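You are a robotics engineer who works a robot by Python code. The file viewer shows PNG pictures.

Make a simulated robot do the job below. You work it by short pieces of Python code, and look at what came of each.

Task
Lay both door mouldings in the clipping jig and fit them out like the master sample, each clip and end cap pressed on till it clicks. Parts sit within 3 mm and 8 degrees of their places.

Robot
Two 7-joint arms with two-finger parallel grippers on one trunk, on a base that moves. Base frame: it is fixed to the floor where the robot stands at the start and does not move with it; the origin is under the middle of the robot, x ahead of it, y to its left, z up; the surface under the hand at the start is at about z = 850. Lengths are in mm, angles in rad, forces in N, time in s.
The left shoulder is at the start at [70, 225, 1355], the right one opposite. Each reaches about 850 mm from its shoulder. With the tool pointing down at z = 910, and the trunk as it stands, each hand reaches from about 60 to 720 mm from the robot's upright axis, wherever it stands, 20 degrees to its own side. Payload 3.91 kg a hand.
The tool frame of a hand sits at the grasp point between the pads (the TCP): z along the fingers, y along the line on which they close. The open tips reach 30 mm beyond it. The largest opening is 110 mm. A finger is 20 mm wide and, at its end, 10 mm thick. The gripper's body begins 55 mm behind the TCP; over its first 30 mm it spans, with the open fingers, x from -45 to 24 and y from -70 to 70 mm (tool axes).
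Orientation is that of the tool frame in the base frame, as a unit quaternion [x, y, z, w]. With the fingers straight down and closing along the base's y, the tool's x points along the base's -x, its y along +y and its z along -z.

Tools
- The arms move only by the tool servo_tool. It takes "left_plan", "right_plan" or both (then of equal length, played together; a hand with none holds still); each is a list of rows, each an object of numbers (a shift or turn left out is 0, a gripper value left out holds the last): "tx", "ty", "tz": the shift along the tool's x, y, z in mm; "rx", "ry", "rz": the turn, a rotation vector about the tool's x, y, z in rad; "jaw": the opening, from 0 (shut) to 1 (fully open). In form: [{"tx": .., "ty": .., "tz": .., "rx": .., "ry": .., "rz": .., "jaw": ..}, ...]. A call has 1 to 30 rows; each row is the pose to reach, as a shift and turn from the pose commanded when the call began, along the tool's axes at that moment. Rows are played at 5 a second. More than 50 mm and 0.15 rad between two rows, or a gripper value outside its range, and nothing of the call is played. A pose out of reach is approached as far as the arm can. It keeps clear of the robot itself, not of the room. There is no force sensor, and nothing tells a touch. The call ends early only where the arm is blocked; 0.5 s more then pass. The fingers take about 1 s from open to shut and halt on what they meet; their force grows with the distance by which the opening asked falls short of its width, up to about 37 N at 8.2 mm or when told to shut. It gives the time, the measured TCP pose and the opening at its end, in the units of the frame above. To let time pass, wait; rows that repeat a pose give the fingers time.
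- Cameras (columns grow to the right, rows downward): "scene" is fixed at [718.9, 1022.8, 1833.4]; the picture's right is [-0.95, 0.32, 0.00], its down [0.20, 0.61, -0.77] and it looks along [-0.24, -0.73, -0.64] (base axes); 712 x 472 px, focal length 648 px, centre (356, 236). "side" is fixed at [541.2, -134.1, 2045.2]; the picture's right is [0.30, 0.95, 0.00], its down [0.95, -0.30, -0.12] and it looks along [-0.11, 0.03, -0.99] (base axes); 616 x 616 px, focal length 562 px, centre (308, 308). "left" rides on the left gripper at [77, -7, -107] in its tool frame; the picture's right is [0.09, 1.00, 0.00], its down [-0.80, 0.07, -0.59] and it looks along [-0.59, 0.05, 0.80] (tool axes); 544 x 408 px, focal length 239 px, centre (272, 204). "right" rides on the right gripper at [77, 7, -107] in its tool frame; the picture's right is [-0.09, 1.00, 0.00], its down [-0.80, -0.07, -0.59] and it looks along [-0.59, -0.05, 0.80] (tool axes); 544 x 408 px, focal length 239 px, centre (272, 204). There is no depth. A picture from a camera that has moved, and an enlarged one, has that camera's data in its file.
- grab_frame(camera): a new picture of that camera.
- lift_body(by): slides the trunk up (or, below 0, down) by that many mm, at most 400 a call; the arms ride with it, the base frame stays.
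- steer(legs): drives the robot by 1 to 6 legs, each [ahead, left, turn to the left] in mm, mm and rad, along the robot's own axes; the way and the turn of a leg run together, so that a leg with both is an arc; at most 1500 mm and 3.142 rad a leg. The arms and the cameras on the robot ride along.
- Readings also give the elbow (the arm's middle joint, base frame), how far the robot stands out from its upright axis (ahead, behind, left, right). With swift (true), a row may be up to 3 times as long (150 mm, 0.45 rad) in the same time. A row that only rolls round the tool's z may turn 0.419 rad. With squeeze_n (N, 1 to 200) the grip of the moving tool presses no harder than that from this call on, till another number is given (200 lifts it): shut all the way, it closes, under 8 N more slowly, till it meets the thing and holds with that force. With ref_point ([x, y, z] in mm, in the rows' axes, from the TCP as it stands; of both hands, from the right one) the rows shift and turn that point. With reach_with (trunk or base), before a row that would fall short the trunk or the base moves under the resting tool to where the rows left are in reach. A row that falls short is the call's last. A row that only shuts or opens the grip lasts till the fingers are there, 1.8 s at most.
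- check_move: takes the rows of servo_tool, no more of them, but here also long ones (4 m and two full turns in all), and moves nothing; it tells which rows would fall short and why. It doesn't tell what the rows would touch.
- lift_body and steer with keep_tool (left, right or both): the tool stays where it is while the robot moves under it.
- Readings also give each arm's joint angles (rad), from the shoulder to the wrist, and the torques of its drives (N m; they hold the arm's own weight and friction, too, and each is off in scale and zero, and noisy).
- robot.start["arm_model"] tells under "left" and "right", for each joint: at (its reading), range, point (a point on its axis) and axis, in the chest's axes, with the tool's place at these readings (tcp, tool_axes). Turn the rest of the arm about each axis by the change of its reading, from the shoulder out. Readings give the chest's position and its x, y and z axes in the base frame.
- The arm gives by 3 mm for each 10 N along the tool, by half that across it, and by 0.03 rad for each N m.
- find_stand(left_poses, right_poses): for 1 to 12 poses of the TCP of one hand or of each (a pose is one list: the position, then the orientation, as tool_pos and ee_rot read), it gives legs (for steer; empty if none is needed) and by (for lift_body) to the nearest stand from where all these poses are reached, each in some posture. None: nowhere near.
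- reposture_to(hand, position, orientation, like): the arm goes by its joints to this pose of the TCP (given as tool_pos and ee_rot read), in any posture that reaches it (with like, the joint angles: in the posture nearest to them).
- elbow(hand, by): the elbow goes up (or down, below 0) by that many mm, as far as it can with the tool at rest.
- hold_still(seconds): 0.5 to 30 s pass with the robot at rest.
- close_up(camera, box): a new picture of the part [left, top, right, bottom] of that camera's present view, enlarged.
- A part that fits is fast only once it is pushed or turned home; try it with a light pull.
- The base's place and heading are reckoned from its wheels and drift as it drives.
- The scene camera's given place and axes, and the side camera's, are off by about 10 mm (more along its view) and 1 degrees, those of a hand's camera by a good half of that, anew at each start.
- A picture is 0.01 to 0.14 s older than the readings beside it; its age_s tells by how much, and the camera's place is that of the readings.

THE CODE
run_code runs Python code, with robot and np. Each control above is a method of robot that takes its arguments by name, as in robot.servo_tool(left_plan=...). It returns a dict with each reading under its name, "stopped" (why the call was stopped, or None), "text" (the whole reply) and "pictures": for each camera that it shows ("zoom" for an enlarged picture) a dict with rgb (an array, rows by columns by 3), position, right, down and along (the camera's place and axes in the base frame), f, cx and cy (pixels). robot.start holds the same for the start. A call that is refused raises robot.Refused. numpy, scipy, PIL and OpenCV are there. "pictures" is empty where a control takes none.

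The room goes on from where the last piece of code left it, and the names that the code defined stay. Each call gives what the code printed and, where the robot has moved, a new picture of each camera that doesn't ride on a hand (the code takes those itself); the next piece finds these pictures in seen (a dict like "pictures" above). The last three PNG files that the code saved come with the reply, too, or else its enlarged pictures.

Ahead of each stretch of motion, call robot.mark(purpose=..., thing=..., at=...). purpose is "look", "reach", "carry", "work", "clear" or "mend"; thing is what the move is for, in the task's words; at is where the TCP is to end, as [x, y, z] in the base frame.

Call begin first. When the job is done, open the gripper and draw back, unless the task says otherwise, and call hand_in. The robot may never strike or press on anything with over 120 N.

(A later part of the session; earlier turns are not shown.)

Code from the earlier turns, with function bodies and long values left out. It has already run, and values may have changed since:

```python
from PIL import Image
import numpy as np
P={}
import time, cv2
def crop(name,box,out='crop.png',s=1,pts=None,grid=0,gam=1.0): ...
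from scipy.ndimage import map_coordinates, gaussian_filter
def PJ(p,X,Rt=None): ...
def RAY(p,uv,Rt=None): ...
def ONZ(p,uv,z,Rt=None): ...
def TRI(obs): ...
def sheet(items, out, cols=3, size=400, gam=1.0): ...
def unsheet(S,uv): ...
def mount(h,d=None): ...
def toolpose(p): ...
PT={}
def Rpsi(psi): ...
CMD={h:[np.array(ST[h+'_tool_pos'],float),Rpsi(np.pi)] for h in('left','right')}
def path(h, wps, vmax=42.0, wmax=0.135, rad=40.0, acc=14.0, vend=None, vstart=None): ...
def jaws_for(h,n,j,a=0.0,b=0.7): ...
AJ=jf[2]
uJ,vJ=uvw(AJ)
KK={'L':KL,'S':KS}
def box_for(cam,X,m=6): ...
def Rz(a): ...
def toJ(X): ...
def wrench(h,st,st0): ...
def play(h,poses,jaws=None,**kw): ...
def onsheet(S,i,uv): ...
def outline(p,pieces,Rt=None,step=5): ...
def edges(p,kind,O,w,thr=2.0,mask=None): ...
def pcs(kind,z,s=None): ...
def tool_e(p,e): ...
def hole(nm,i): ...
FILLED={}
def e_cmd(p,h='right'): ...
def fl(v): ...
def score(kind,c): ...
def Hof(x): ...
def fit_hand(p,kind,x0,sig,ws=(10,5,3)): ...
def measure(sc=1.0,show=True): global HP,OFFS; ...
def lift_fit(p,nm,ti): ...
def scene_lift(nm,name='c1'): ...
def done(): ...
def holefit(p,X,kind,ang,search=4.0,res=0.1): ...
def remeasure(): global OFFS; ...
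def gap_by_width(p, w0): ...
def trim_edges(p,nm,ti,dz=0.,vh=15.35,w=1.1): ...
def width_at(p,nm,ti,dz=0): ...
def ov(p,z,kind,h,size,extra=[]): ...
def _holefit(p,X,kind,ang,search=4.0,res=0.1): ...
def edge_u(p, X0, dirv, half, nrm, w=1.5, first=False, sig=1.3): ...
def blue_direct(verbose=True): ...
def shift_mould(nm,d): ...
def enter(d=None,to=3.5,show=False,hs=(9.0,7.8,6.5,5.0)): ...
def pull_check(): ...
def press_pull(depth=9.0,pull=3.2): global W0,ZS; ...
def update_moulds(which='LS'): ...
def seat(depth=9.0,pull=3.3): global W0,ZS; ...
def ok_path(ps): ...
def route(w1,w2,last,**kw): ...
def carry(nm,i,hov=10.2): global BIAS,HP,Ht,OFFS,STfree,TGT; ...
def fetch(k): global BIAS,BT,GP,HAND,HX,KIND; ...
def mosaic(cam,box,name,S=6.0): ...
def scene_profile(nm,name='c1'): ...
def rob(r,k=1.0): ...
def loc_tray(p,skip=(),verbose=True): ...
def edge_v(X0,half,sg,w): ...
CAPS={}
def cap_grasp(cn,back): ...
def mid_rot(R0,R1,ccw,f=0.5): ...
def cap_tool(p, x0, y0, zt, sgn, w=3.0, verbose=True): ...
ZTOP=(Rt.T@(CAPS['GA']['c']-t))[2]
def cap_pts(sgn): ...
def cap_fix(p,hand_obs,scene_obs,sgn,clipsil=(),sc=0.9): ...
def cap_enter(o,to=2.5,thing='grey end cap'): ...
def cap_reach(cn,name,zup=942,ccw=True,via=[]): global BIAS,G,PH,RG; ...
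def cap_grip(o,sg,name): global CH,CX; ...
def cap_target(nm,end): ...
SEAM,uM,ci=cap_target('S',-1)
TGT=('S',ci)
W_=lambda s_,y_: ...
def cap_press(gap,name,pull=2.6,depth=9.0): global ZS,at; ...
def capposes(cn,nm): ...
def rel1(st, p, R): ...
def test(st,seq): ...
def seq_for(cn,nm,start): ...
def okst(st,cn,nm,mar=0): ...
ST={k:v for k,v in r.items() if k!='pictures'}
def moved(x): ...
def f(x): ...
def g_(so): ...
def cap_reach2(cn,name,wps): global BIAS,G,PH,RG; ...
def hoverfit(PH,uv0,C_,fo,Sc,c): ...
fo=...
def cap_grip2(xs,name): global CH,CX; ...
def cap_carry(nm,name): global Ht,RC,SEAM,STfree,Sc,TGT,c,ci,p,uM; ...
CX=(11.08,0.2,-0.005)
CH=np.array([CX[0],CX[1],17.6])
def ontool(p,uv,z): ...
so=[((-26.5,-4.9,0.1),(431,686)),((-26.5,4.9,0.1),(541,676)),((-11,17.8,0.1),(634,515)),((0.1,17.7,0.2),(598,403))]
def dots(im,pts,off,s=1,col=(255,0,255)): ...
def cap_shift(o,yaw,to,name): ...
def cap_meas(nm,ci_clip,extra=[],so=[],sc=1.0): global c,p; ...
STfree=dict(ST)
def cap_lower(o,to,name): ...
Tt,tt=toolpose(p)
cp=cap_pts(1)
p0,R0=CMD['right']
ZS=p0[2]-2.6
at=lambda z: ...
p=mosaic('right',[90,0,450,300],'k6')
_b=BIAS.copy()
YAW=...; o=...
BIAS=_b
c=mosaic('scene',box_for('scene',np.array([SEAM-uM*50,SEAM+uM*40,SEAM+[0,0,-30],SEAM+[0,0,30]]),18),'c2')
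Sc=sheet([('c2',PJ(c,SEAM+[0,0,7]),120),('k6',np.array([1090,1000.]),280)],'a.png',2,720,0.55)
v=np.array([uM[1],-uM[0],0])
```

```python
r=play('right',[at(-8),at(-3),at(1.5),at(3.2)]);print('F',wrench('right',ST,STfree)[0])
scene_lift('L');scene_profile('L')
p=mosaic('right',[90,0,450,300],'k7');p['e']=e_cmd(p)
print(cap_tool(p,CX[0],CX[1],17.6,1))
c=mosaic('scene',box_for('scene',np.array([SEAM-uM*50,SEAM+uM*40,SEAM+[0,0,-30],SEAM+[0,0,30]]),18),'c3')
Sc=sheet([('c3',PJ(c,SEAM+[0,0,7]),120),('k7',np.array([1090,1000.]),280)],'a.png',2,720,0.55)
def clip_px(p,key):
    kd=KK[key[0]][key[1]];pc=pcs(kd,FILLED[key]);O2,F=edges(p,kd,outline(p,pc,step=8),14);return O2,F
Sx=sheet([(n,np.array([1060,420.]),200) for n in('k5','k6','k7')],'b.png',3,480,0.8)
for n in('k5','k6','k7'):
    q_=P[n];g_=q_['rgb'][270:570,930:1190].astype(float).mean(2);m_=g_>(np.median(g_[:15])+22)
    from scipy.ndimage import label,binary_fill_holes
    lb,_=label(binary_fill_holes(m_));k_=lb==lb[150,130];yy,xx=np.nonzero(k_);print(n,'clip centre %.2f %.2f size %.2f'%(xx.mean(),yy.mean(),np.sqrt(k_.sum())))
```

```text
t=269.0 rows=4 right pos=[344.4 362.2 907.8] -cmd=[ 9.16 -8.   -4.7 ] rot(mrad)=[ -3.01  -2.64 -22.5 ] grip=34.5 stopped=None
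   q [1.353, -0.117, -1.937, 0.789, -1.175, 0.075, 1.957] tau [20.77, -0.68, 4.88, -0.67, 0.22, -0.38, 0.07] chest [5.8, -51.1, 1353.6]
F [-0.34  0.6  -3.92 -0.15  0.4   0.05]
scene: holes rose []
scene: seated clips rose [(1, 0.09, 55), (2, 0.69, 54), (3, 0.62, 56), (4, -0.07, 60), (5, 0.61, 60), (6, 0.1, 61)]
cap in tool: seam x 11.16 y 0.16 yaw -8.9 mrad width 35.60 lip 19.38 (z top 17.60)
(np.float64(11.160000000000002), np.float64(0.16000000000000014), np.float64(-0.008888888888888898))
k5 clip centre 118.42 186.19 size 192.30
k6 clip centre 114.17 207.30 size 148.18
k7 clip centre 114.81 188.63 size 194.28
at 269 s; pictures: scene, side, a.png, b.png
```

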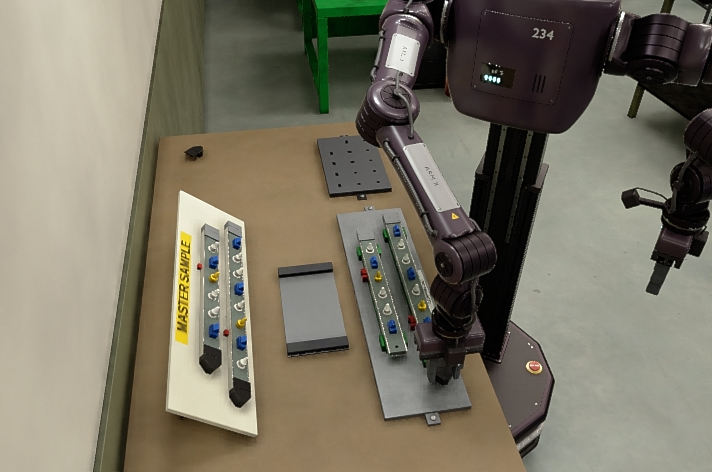

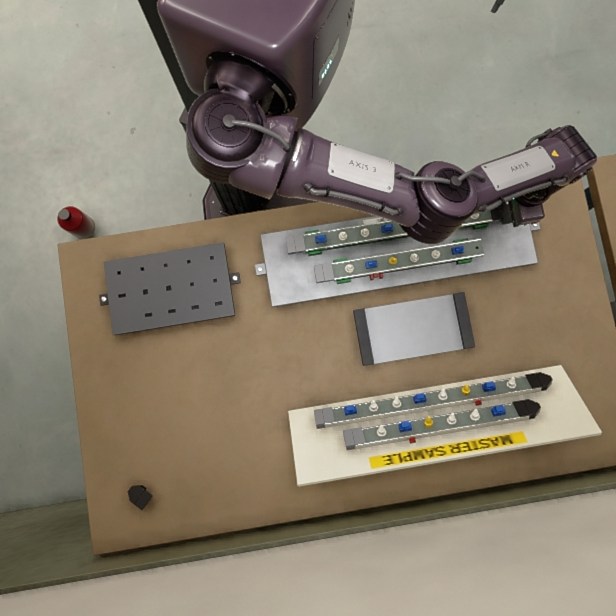

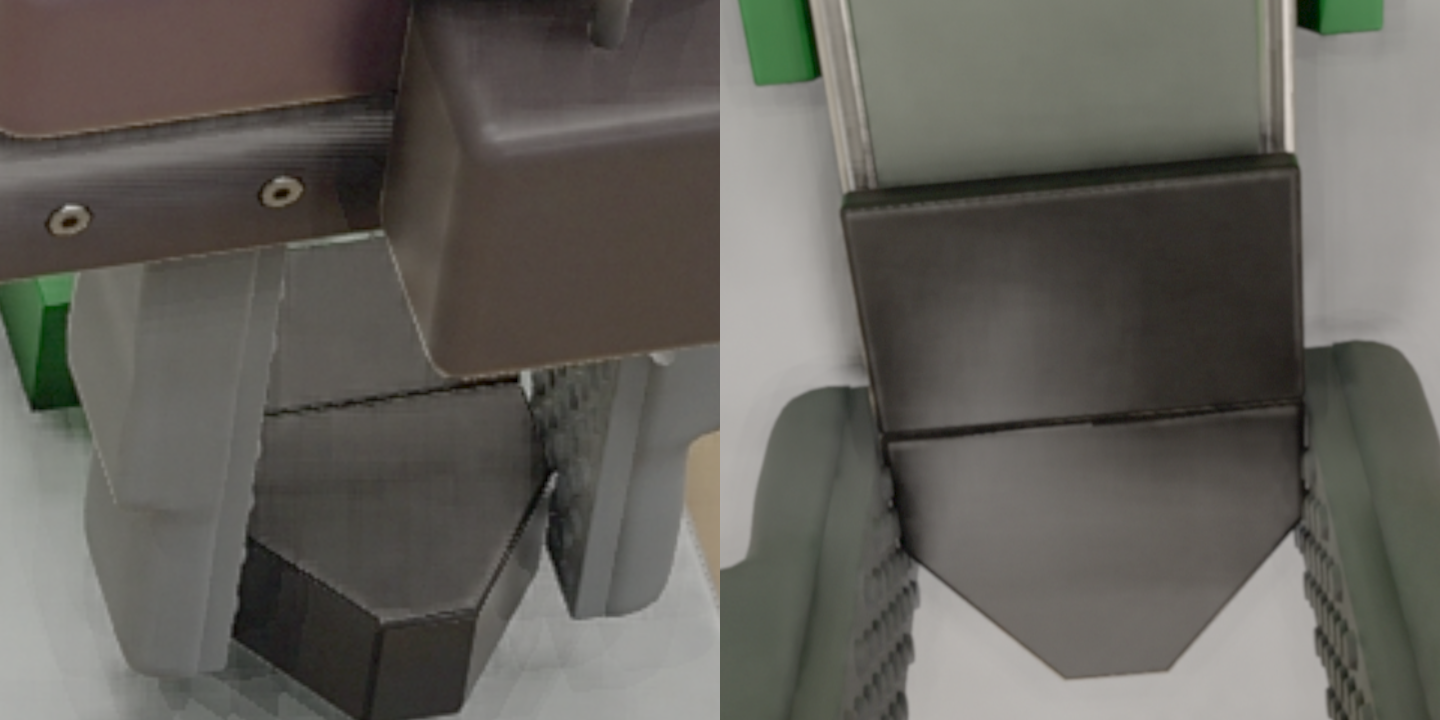

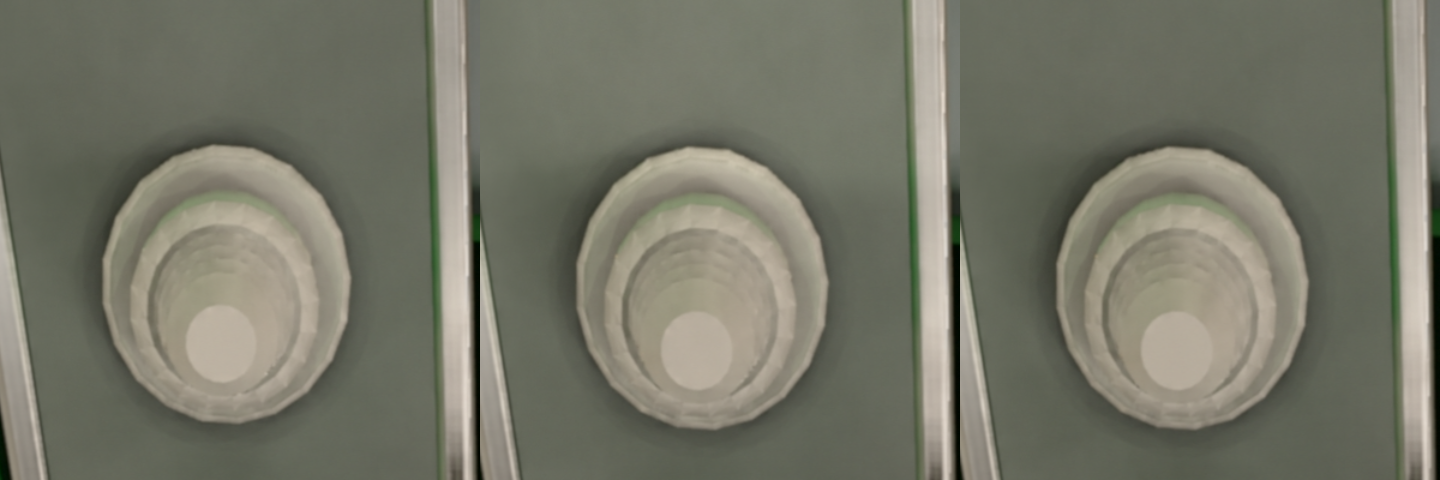

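```python
r=play('right',[at(5.7)]);print('F',wrench('right',ST,STfree)[0])
scene_lift('L');scene_profile('L')
p=mosaic('right',[90,0,450,300],'k8');p['e']=e_cmd(p)
c=mosaic('scene',box_for('scene',np.array([SEAM-uM*50,SEAM+uM*40,SEAM+[0,0,-30],SEAM+[0,0,30]]),18),'c4')
Sc=sheet([('c4',PJ(c,SEAM+[0,0,7]),120),('k8',np.array([1090,1000.]),280)],'a.png',2,720,0.55)
Sx=sheet([(n,np.array([1060,420.]),200) for n in('k5','k7','k8')],'b.png',3,480,0.8)
def clipsize(n,box=(930,270,1190,570)):
    q_=P[n];g_=q_['rgb'][box[1]:box[3],box[0]:box[2]].astype(float);g_=g_[...,0];m_=g_>(np.median(g_[:15])+14)
    lb,_=label(binary_fill_holes(m_));k_=lb==lb[(box[3]-box[1])//2+30,(box[2]-box[0])//2];yy,xx=np.nonzero(k_);print(n,'clip centre %.2f %.2f size %.2f'%(xx.mean(),yy.mean(),np.sqrt(k_.sum())))
for n in('k5','k6','k7','k8'): clipsize(n)
```

```text
t=269.5 rows=1 right pos=[344.4 362.8 913. ] -cmd=[ 9.16 -7.4  -2.  ] rot(mrad)=[  4.14  -1.69 -25.32] grip=34.5 stopped=None
   q [1.361, -0.103, -1.929, 0.817, -1.176, 0.065, 1.965] tau [19.34, -1.08, 4.79, -0.17, -0.21, 0.01, 0.02] chest [5.7, -51.5, 1354.0]
F [ 0.11 -0.15 -2.67  0.14 -0.1   0.01]
scene: holes rose []
scene: seated clips rose [(1, 0.64, 55), (2, 1.68, 56), (3, 2.1, 57), (4, 1.8, 60), (5, 3.0, 60), (6, 2.86, 65), (7, 2.58, 35)]
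k5 clip centre 118.31 186.17 size 193.19
k6 clip centre 114.69 188.48 size 194.40
k7 clip centre 114.66 188.62 size 195.08
k8 clip centre 114.73 188.34 size 195.39
at 270 s; pictures: scene, side, a.png, b.png
```

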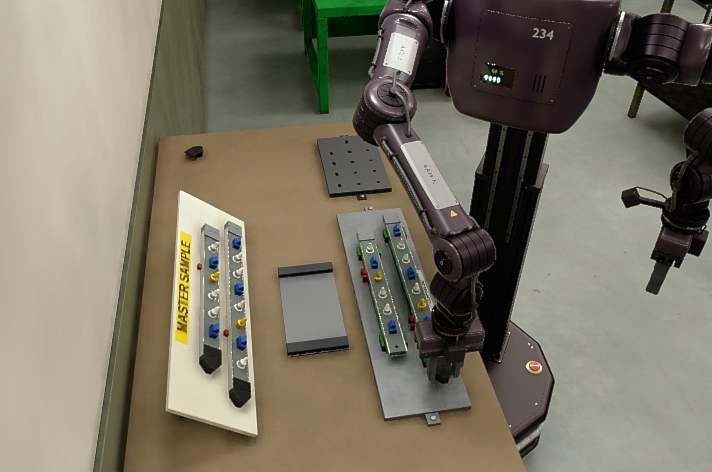

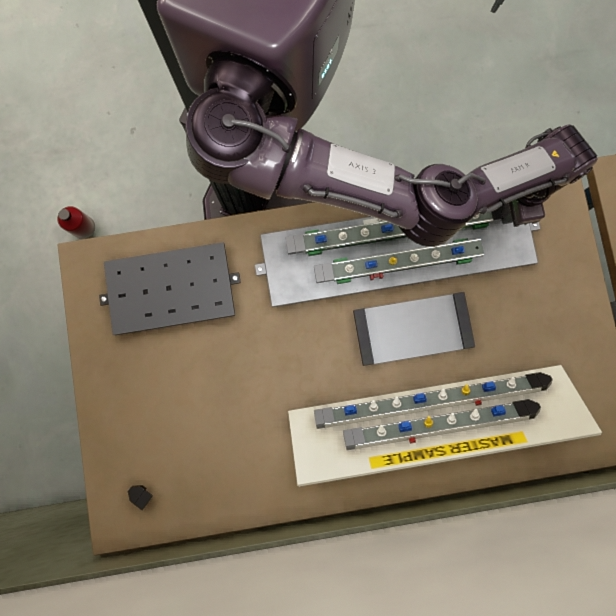

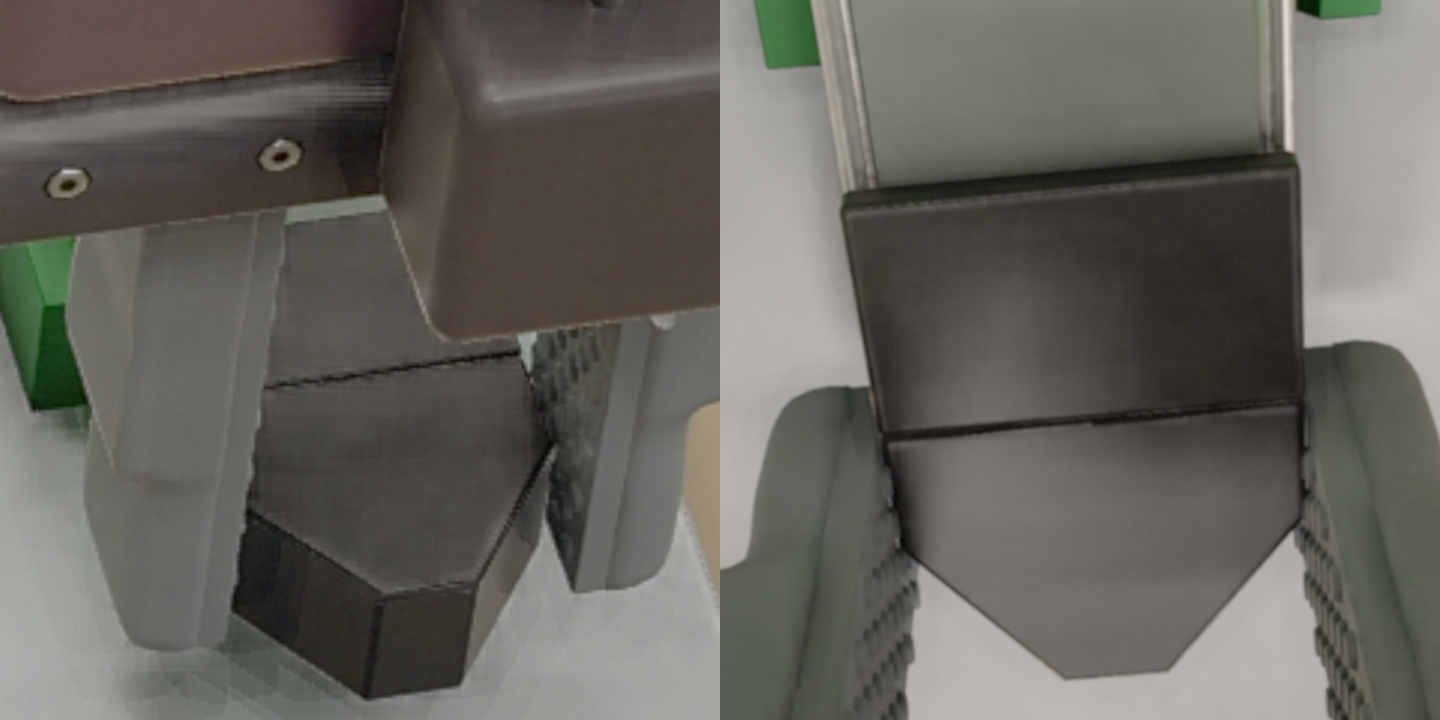

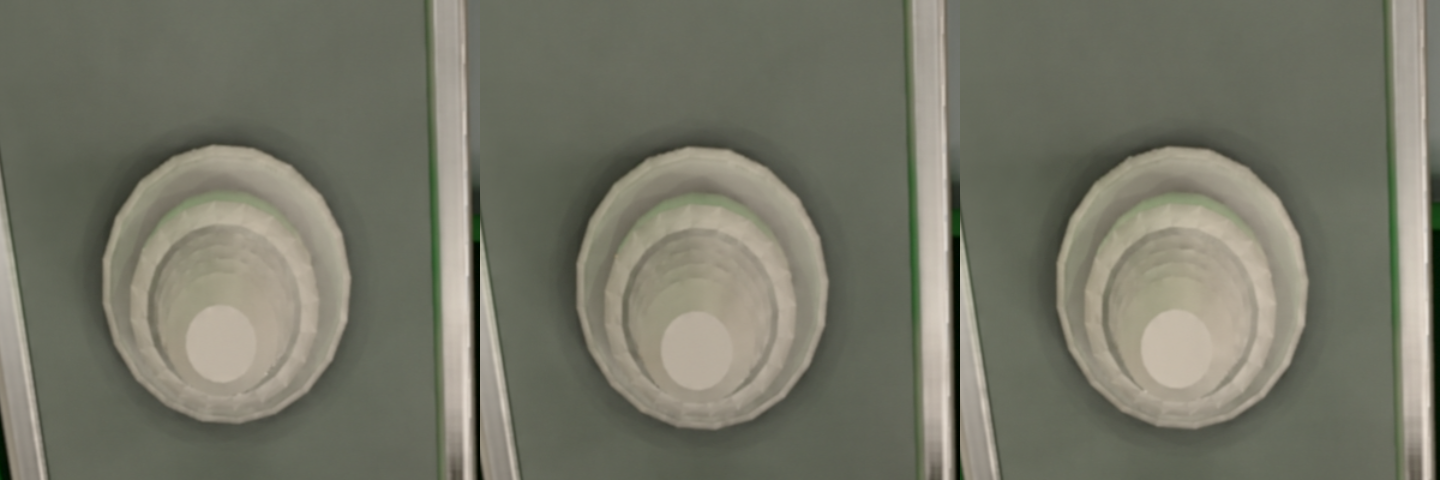

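```python
robot.mark(purpose='clear',thing='black end cap',at=fl(at(50)[0]))
r=play('right',[at(2.0),at(-0.3),at(-0.3)],[None,None,52.]);FILLED[TGT]=np.zeros(6)
scene_lift('L');scene_profile('L')
G,RG=cap_grasp('BB',11.5);p0,R0=CMD['right'];print(G,np.degrees(CAPS['BB']['a']))
BT=np.array([-2.4,-1.6,2.4]);hv=G-BT+[0,0,26]
ps=path('right',[(np.r_[p0[:2],968],R0,16),(np.array([450,20,968.]),None,150),(np.array([520,-300,960.]),Rpsi(np.radians(365)),120),(np.r_[hv[:2],945],RG,26),(hv,RG)],vmax=47,acc=13)
print(len(ps),ok_path(ps));print(np.round([np.r_[p_[0],np.degrees(np.arctan2(p_[1][1,0],p_[1][0,0]))] for p_ in ps],0))
s_=dict(P['side0'],cam='side');sc_=dict(P['scene0'],cam='scene')
for a,b in[((290,410),(255,436)),((297,485),(181,191)),((290,410),(246,218))]:
    try: print(TRI([(s_,np.array(a,float)),(sc_,np.array(b,float))]))
    except Exception as e: print(e);break
```

```text
t=270.8 rows=3 right pos=[343.6 361.6 906.7] -cmd=[ 8.36 -8.6  -2.3 ] rot(mrad)=[ -4.51  -3.96 -25.32] grip=51.8 stopped=None
   q [1.349, -0.117, -1.937, 0.785, -1.175, 0.073, 1.953] tau [18.54, -0.5, 4.31, 0.12, 0.22, -0.25, 0.13] chest [5.7, -51.5, 1354.0]
scene: holes rose []
scene: seated clips rose [(1, 0.55, 57), (2, 1.23, 56), (3, 1.21, 57), (4, 0.45, 59), (5, 1.21, 61), (6, 0.64, 65), (7, 0.12, 27)]
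[ 666.24 -541.39  883.73] 37.41327208691384
26 True
[[ 335.  370.  917.  -97.]
 [ 335.  370.  937.  -97.]
 [ 338.  361.  967.  -97.]
 [ 352.  319.  968.  -90.]
 [ 367.  274.  968.  -83.]
 [ 381.  230.  968.  -76.]
 [ 396.  185.  968.  -69.]
 [ 410.  141.  968.  -62.]
 [ 424.   96.  968.  -55.]
 [ 437.   51.  967.  -48.]
 [ 450.    6.  967.  -41.]
 [ 462.  -40.  966.  -34.]
 [ 473.  -85.  965.  -27.]
 [ 483. -131.  964.  -20.]
 [ 493. -177.  963.  -14.]
 [ 504. -222.  962.   -7.]
 [ 518. -267.  960.    0.]
 [ 535. -310.  959.    7.]
 [ 555. -353.  956.   12.]
 [ 578. -393.  954.   18.]
 [ 603. -433.  952.   23.]
 [ 627. -473.  949.   29.]
 [ 651. -511.  947.   34.]
 [ 667. -537.  935.   37.]
 [ 669. -540.  915.   37.]
 [ 669. -540.  907.   37.]]
(array([ 651.75, -236.27,  -83.66]), array([3.9, 3.9]))
(array([ 729.41, -213.6 ,  970.19]), array([0.84, 0.84]))
(array([ 597.57, -189.49,  879.39]), array([1.89, 1.89]))
at 271 s; pictures: scene, side, 2278_zoom.png, 2279_zoom.png, 2280_zoom.png
```

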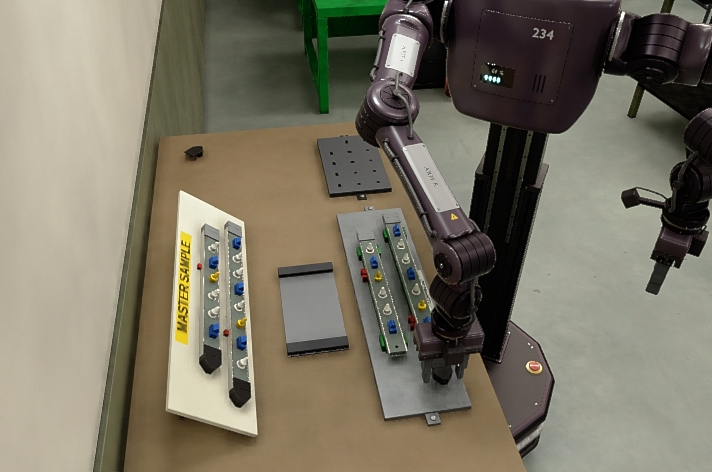

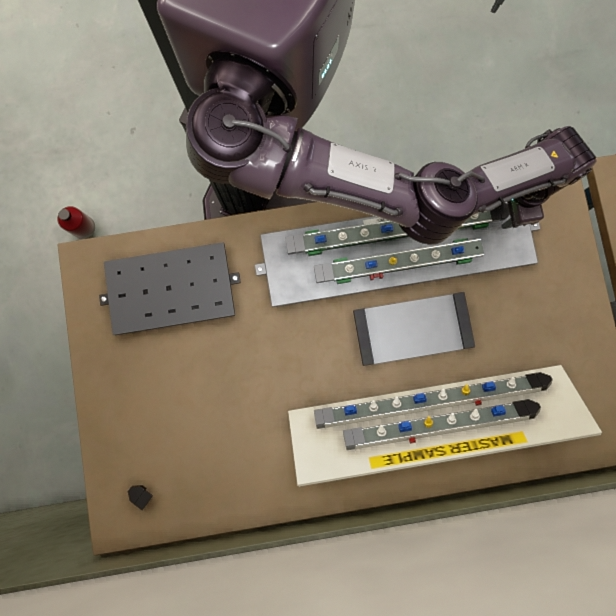

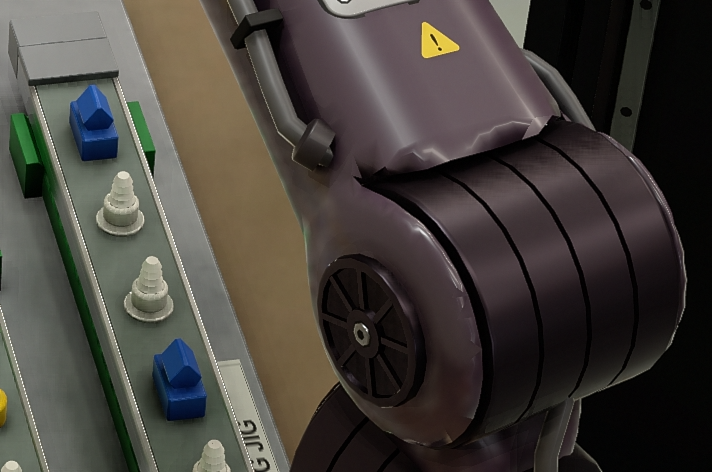

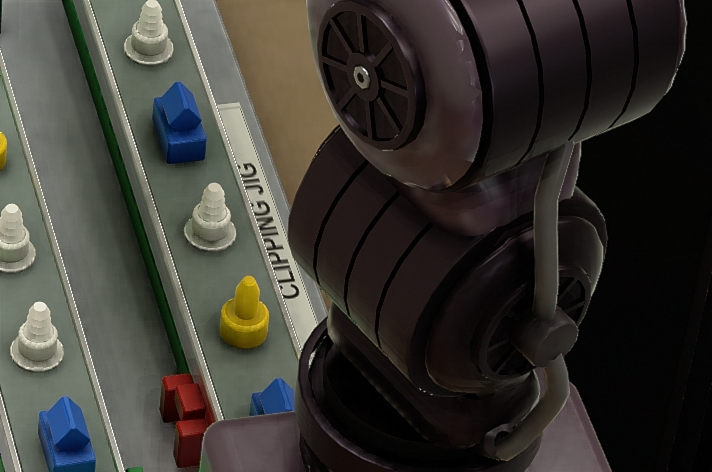

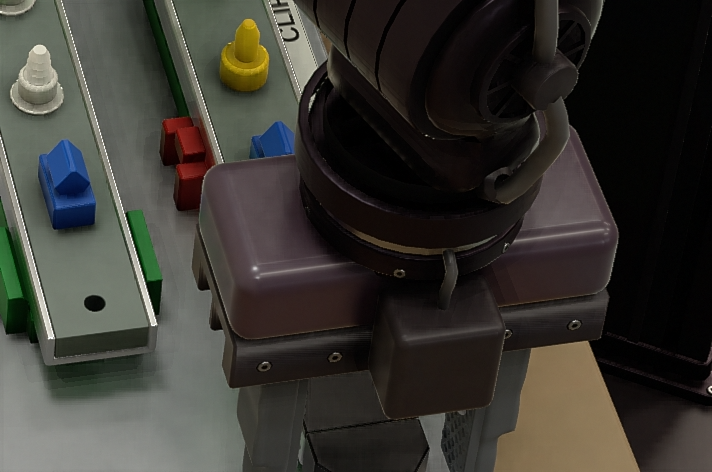

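```python
def plane(p,a,b):
    o,d1=RAY(p,np.array(a,float));_,d2=RAY(p,np.array(b,float));n=np.cross(d1,d2);return n/np.linalg.norm(n),o
n1,o1=plane(s_,(0,594),(616,502));n2,o2=plane(sc_,(96,460),(176,0))
for y in(-600,-500,-400,0):
    x=np.linalg.solve([[n1[0],n1[2]],[n2[0],n2[2]]],[n1@o1-n1[1]*y,n2@o2-n2[1]*y]);print(y,x)
im=seen['scene']['rgb'].copy();cv2.line(im,(96,460),(176,0),(255,0,255),1);Image.fromarray(cv2.resize(im[:,60:300],None,fx=2,fy=2)).save('a.png')
```

```text
-600 [976.74 313.41]
-500 [991.13 320.04]
-400 [1005.53  326.66]
0 [1063.11  353.14]
at 271 s; pictures: a.png
```

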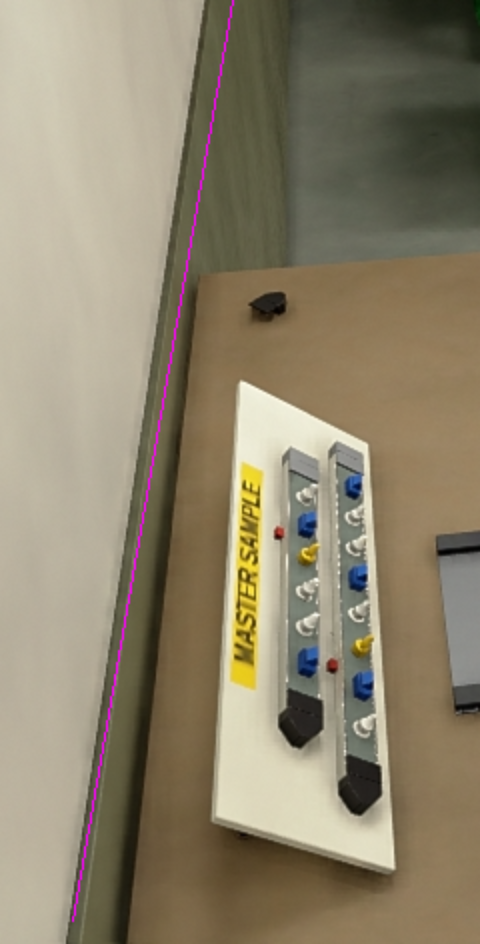

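```python
im=seen['side']['rgb'].astype(float);g_=gaussian_filter(im.mean(2),1)
pts=[]
for x in(20,150,300,450,600):
    y0=int(594-92*x/616);col=np.diff(g_[y0-12:min(y0+14,616),x]);pts.append((x+.5,y0-12+np.argmax(col)+1))
im=seen['scene']['rgb'].astype(float);g_=gaussian_filter(im.mean(2),1);pts2=[]
for y in(10,120,240,360,460):
    x0=int(164-72*y/472);row=np.diff(g_[y,x0-12:x0+12]);pts2.append((x0-12+np.argmin(row)+1,y+.5))
print(pts,pts2)
n1,o1=plane(s_,pts[0],pts[-1]);n2,o2=plane(sc_,pts2[0],pts2[-1])
for y in(-600,-500,-400,0,400):
    x=np.linalg.solve([[n1[0],n1[2]],[n2[0],n2[2]]],[n1@o1-n1[1]*y,n2@o2-n2[1]*y]);print(y,x)
for z_ in(900,1000,1100,1200): print(z_,[ONZ(s_,np.array(pts[1],float),z_)[:2]],[ONZ(sc_,np.array(pts2[1],float),z_)[:2]])
```

```text
[(20.5, np.int64(591)), (150.5, np.int64(569)), (300.5, np.int64(543)), (450.5, np.int64(517)), (600.5, np.int64(493))] [(np.int64(161), 10.5), (np.int64(145), 120.5), (np.int64(127), 240.5), (np.int64(109), 360.5), (np.int64(95), 460.5)]
-600 [797.04 910.55]
-500 [813.72 902.69]
-400 [830.41 894.82]
0 [897.16 863.36]
400 [963.91 831.9 ]
900 [array([ 808.85, -538.55])] [array([ 789.46, -675.8 ])]
1000 [array([ 785.5 , -503.32])] [array([ 781.84, -496.34])]
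1100 [array([ 762.14, -468.09])] [array([ 774.22, -316.89])]
1200 [array([ 738.79, -432.87])] [array([ 766.61, -137.44])]
at 271 s; pictures: none, as the robot has not moved
```

```python
robot.mark(purpose='reach',thing='black end cap',at=fl(G-BT));BIAS=BT.copy()
r=play('right',ps,jaws_for('right',len(ps),54.,0.2,0.6))
PH=mosaic('right',[90,0,450,300],'k1')
Mt=mount('right');oh=cap_tool(PH,11.5,0,ZTOP+26,1,w=5.0)
pts=[PJ(PH,np.array([oh[0]+s,oh[1]+y,ZTOP+26]),Mt) for s in(-11,0,20.5) for y in(-18,18)]
cc=np.mean(pts,0);crop(PH,[cc[0]-380,cc[1]-330,cc[0]+380,cc[1]+330],'a.png',1,pts=pts,gam=0.5)
c=mosaic('scene',box_for('scene',np.array([G+[0,0,-35],G+[40,40,40],G-[40,40,-40]]),8),'c1')
Sc=sheet([('c1',PJ(c,G+[0,0,-5]),110)],'b.png',1,880,0.6);Rc=CMD['right'][1];tc=CMD['right'][0]+BT
for q_,uv in fo: print(q_,onsheet(Sc,0,PJ(c,tc+Rc@q_)))
```

```text
t=277.3 rows=26 right pos=[ 656.1 -558.3  911. ] -cmd=[-12.54 -18.51   3.67] rot(mrad)=[ -3.79  -1.28 -22.76] grip=52.8 stopped=None
   q [0.108, 1.447, -1.929, 0.508, 0.396, 0.89, -1.002] tau [-0.92, 22.11, -1.85, -5.52, 0.08, -0.25, 0.0] chest [4.5, -55.6, 1353.4]
cap in tool: seam x 12.34 y -1.14 yaw -2.2 mrad width 37.20 lip 19.18 (z top 43.79)
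(9.78, 26.85, 29.9) [208.04 395.09]
(-9.78, 26.85, 29.9) [333.17 319.98]
at 277 s; pictures: scene, side, a.png, b.png
```

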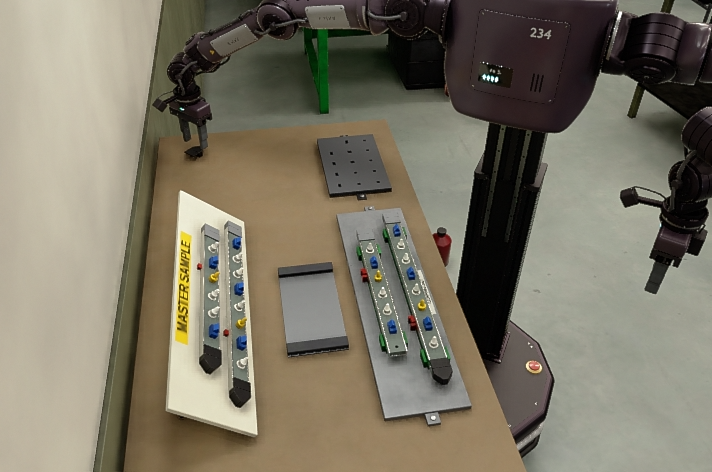

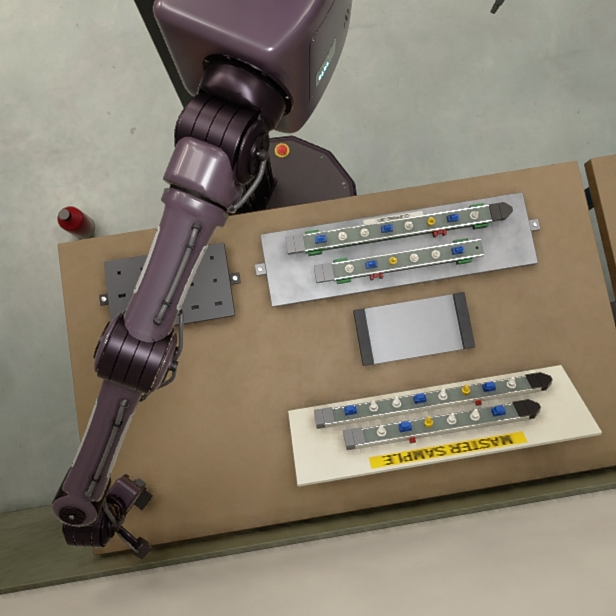

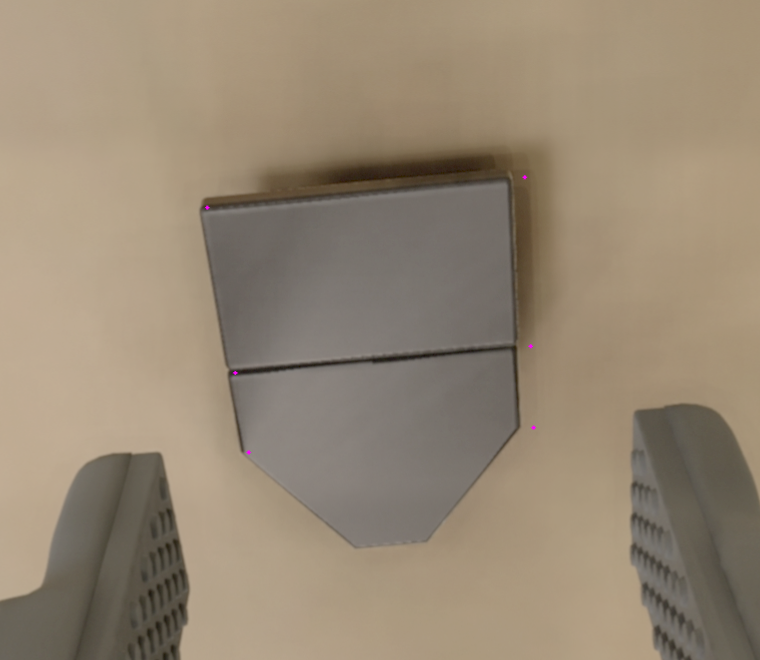

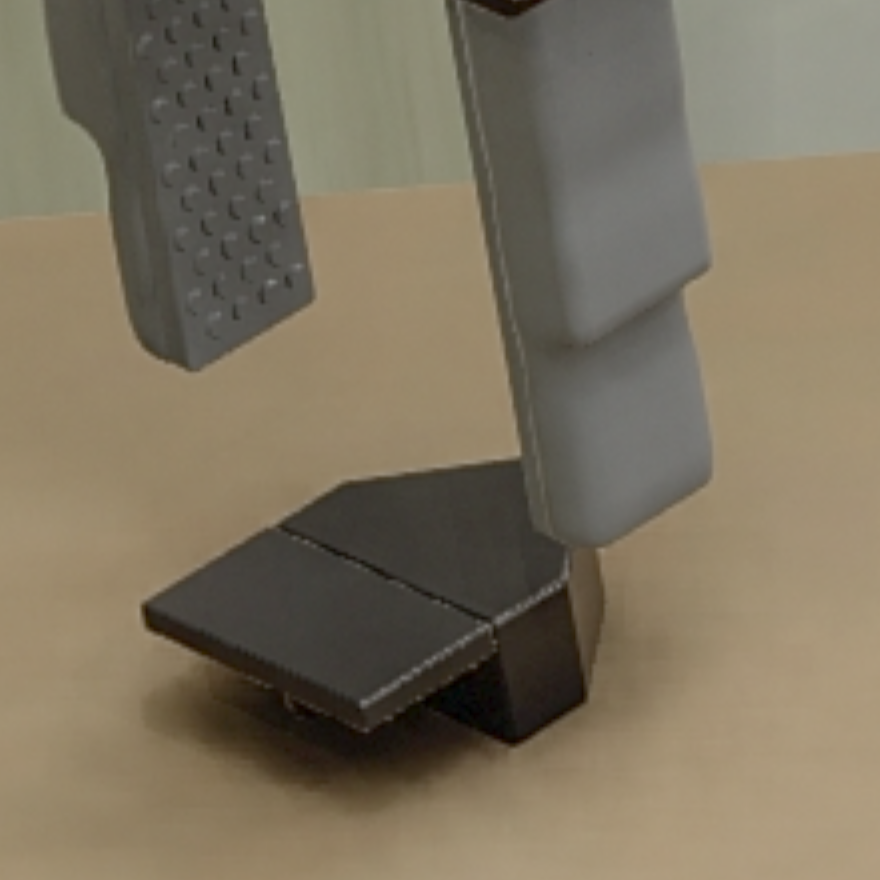

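```python
uv0=np.array([int(cc[0]-380)+373,int(cc[1]-330)+360.]);C_=CAPS['BB']['c']
fo=[((9.78,26.4,29.9),(192,373)),((-9.78,26.4,29.9),(316,300))]
xs=hoverfit(PH,uv0,C_,fo,Sc,c)
assert 42<xs[2]<48 and abs(xs[1])<4 and 9<xs[0]<15
cap_grip2(xs,'black end cap')
c=mosaic('scene',box_for('scene',np.array([G+[0,0,-35],G+[40,40,40],G-[40,40,-40]]),8),'c1')
Sc=sheet([('c1',PJ(c,G+[0,0,-5]),110)],'b.png',1,660,0.6)
update_moulds('S')
```

```text
res [-0.3  0.8  0.5 -0.2  0.9 -0.8] true-cmd [-1.13 -3.37  4.59] [-3.78 -2.81 -0.7 ] seam in tool [11.57 -2.4  45.24]
t=279.7 rows=5 right pos=[ 656.5 -556.1  883.2] -cmd=[-11.29 -18.69   3.52] rot(mrad)=[ -5.07   2.51 -18.34] grip=34.8 stopped=None
   q [-0.052, 1.299, -1.717, 0.3, 0.337, 0.963, -1.042] tau [-0.82, 20.76, -0.96, -6.13, 0.19, -0.17, 0.07] chest [4.3, -55.8, 1353.4]
cap in tool: seam x 11.30 y 0.21 yaw -2.2 mrad width 36.10 lip 19.10 (z top 17.60)
S shift [ 0.01 -0.   -0.  ] max res 0.05 2 now along -0.52, ends across -0.54 0.01
at 280 s; pictures: scene, side, a.png, b.png
```

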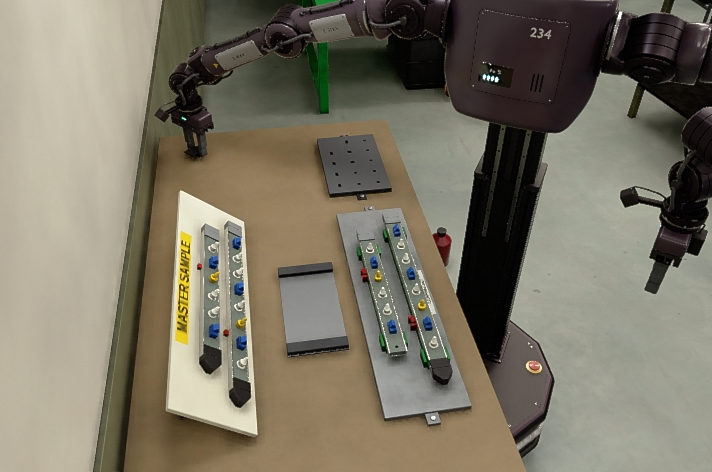

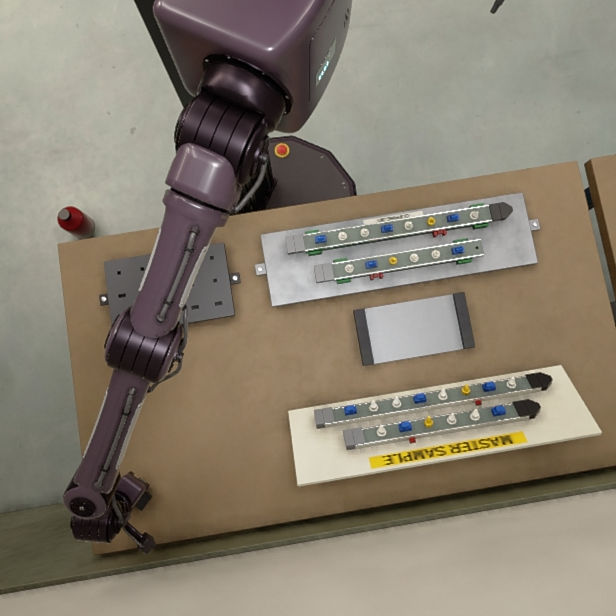

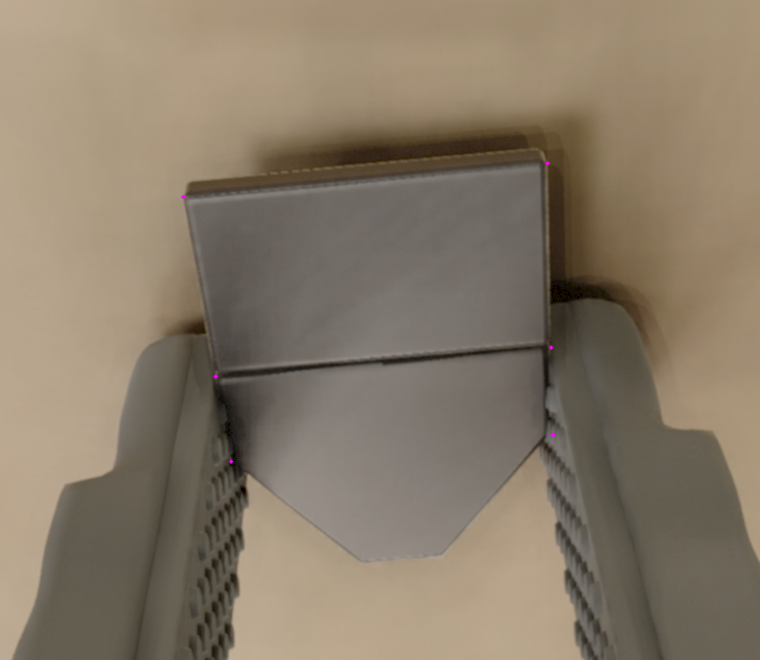

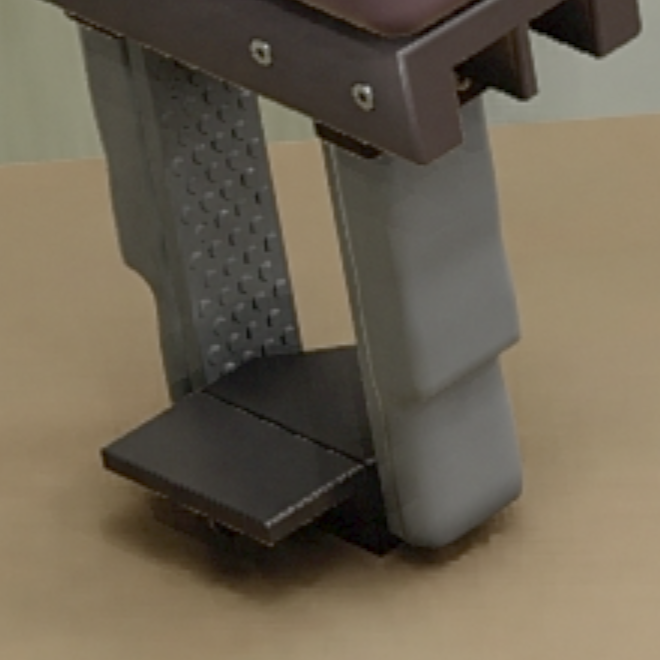

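```python
BIAS=np.array([0.9,-0.4,-1.0])
SEAM,uM,ci=cap_target('S',1);TGT=('S',ci);Ht=hole(*TGT)
RC=Rpsi(np.arctan2(uM[1],uM[0])+np.pi+0.009)
q=SEAM-RC@CH+1.5*uM+[0,0,10]-BIAS;p0,R0=CMD['right']
ps=path('right',[(np.r_[p0[:2],930],R0,28),(np.array([510,-235,960.]),None,150),(np.r_[q[:2]+4*uM[:2],967],RC,20),(q,RC)],vmax=46,acc=11)
print(len(ps),q,np.round([toJ(p_[0]) for p_ in ps[-12:]],0));assert len(ps)<=30
robot.mark(purpose='carry',thing='black end cap',at=fl(q-[0,0,10]))
r=play('right',ps);STfree=dict(ST)
p=mosaic('right',[90,0,450,300],'k4');print(cap_tool(p,CX[0],CX[1],CH[2],1));p['e']=e_cmd(p)
c=mosaic('scene',box_for('scene',np.array([SEAM-uM*50,SEAM+uM*40,SEAM+[0,0,-30],SEAM+[0,0,30]]),18),'c1')
Sc=sheet([('c1',PJ(c,SEAM+[0,0,7]),120)],'a.png',1,840,0.55)
crop(p,[0,0,2200,1800],'b.png',0.6,gam=0.7)
```

```text
26 [397.96 311.77 919.31] [[-154.  190.  962.]
 [-112.  175.  963.]
 [ -70.  160.  964.]
 [ -27.  145.  964.]
 [  15.  130.  965.]
 [  57.  115.  965.]
 [  99.  100.  966.]
 [ 141.   85.  966.]
 [ 177.   73.  966.]
 [ 185.   69.  942.]
 [ 184.   69.  926.]
 [ 183.   69.  919.]]
t=285.6 rows=26 right pos=[404.8 300.1 923. ] -cmd=[  6.84 -11.67   3.69] rot(mrad)=[ -1.32   1.51 -20.01] grip=34.8 stopped=None
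   q [1.358, 0.208, -1.813, 1.103, -1.222, -0.061, 1.902] tau [15.51, -0.38, 4.1, 0.65, 0.25, -0.1, 0.01] chest [3.9, -53.6, 1354.5]
cap in tool: seam x 11.51 y 0.15 yaw -5.6 mrad width 35.80 lip 19.40 (z top 17.60)
(np.float64(11.510000000000009), np.float64(0.15000000000000036), np.float64(-0.005555555555555536))
at 286 s; pictures: scene, side, a.png, b.png
```

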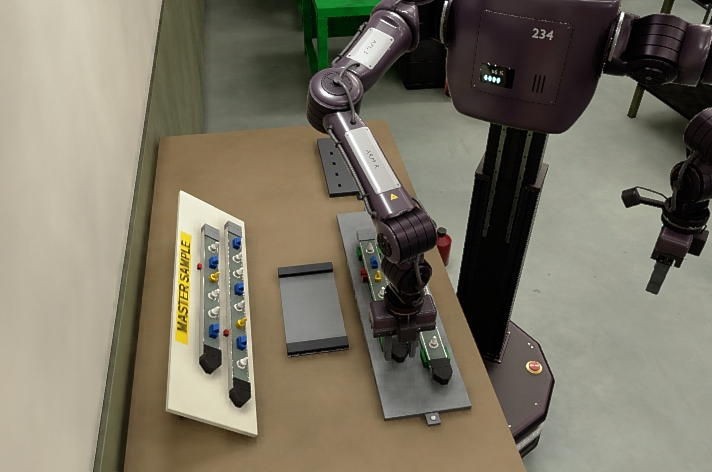

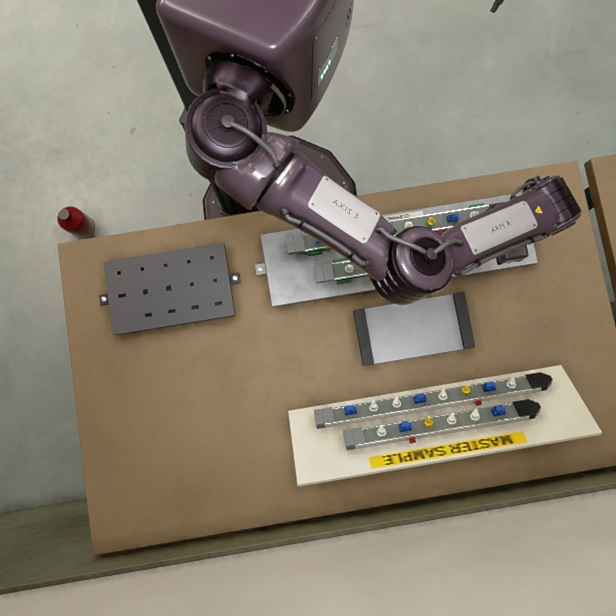

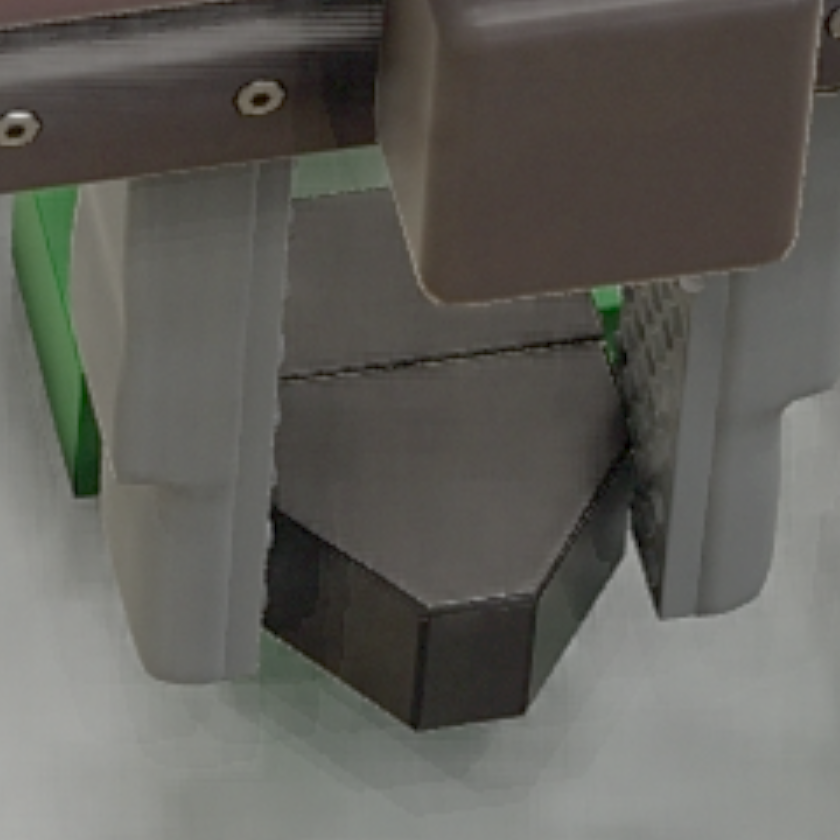

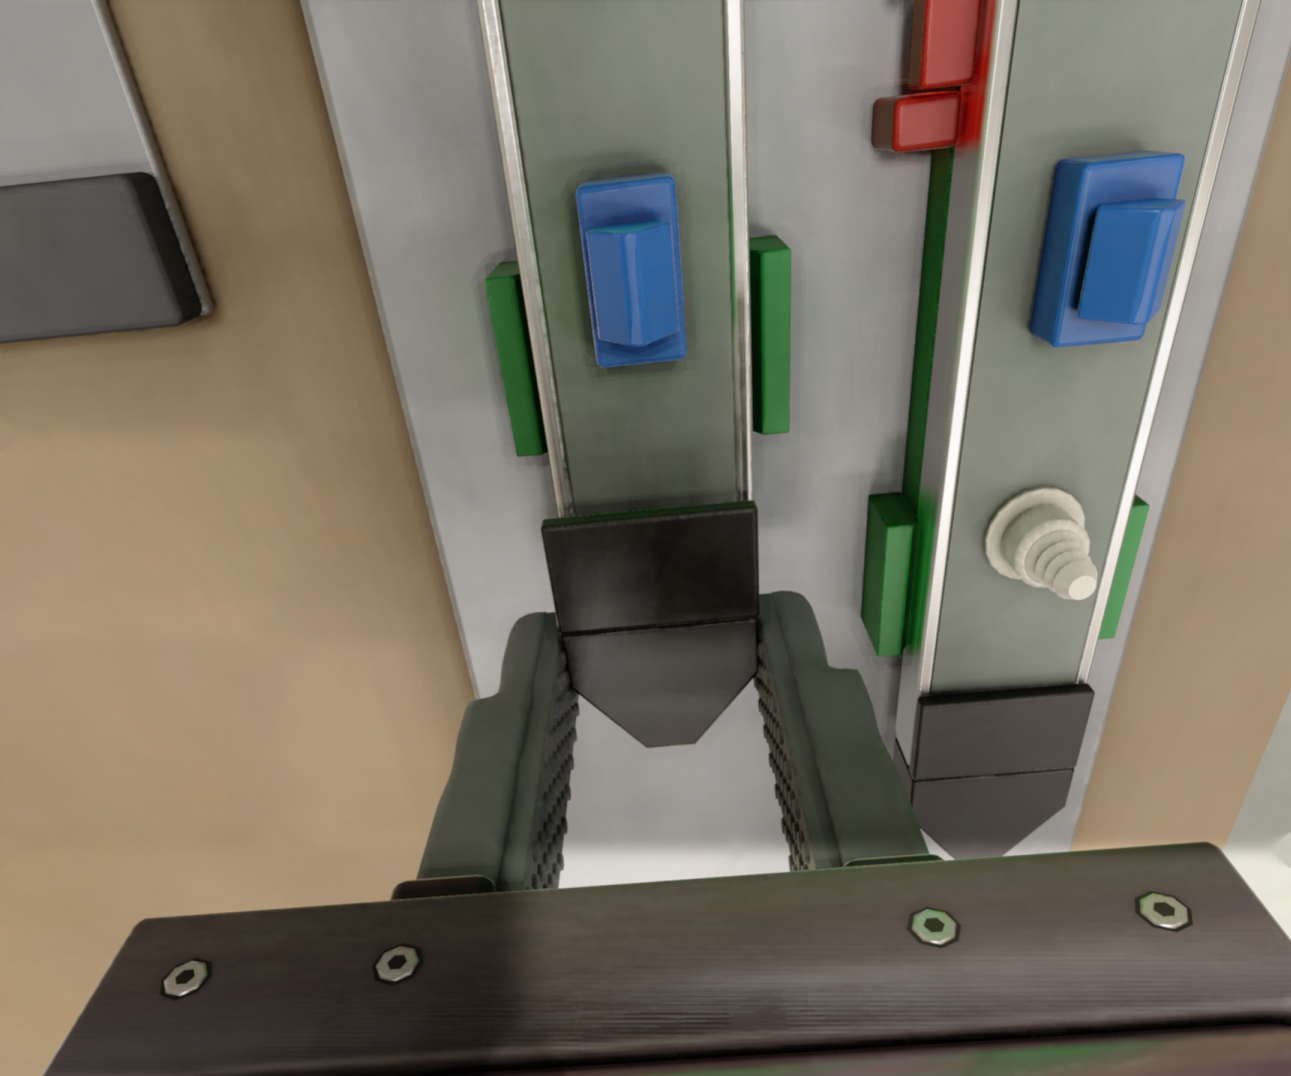

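```python
CX=(11.42,0.17,-0.004);CH=np.array([CX[0],CX[1],17.6])
for i in range(10):
    PT[f'JL{i}']=PT[f'JL{i}']-0.35*uJ
    FILLED[('L',i)][:3]-=0.35*uJ
so=[((-26.5,-4.9,0.1),(427,609)),((-26.5,4.9,0.1),(536,596)),((-11,17.8,0.1),(630,443)),((0.1,17.7,0.2),(602,338))]
p['e']=np.array([0,2.,0,0,0,0]);BIAS=np.array([0.,-2,3.5])
o,YAW=cap_fix(p,[(hole('S',6)+[0,0,12],np.array([632,270])/0.6,6.),(hole('L',8)+[0,0,23.3],np.array([1081,586])/0.6,4.)],[(q_,unsheet(Sc,uv)[1]) for q_,uv in so],1,sc=4)
for _ in range(3): o,YAW=cap_meas('S',[('S',6),('L',7),('L',8)],so=so,sc=4)
Tt,tt=toolpose(p);v=np.array([uM[1],-uM[0],0])
im=crop(p,[700,150,2100,1250],None,1.0,gam=0.6)
dots(im,PJ(p,np.array([Ht+3.3*(np.cos(a)*uM+np.sin(a)*v) for a in np.linspace(0,6.28,20)])),[700,150])
dots(im,PJ(p,np.array([Ht+s_*uM+y_*v+[0,0,0.6] for s_ in np.arange(-58,13,5) for y_ in(-15.35,15.35,-17.5,17.5)])),[700,150])
for k_ in[('S',6),('L',7),('L',8)]: dots(im,outline(p,pcs(KK[k_[0]][k_[1]],FILLED[k_]),step=14)[:,4:6],[700,150])
Image.fromarray(im).save('a.png')
```

```text
res [ 1.2  1.4  0.8 -0.3 -1.8  0.3 -1.5 -0.5  2.6 -2.2  1.5  2.3] dz in hand 0.10 true-cmd [ 1.71 -2.22  3.15] [-1.76  0.52  0.08]
PEG along -0.27 across 1.16 lip height 14.89 yaw 5.1 lip pitch 1.8
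res [-2.1  0.2 -1.8 -0.5  2.5 -2.1  1.6  2.3] dz in hand 0.32 true-cmd [ 1.52 -2.76  2.84] [-3.18  0.38 -2.05]
PEG along -0.73 across 1.00 lip height 14.40 yaw 2.9 lip pitch 3.2
res [-2.   0.2 -1.8 -0.5  2.5 -2.1  1.6  2.3] dz in hand 0.31 true-cmd [ 1.52 -2.75  2.84] [-3.21  0.43 -2.01]
PEG along -0.72 across 1.00 lip height 14.40 yaw 3.0 lip pitch 3.2
res [-2.   0.2 -1.8 -0.5  2.5 -2.1  1.6  2.3] dz in hand 0.31 true-cmd [ 1.52 -2.75  2.84] [-3.2   0.43 -2.01]
PEG along -0.72 across 1.00 lip height 14.40 yaw 3.0 lip pitch 3.2
at 286 s; pictures: a.png
```

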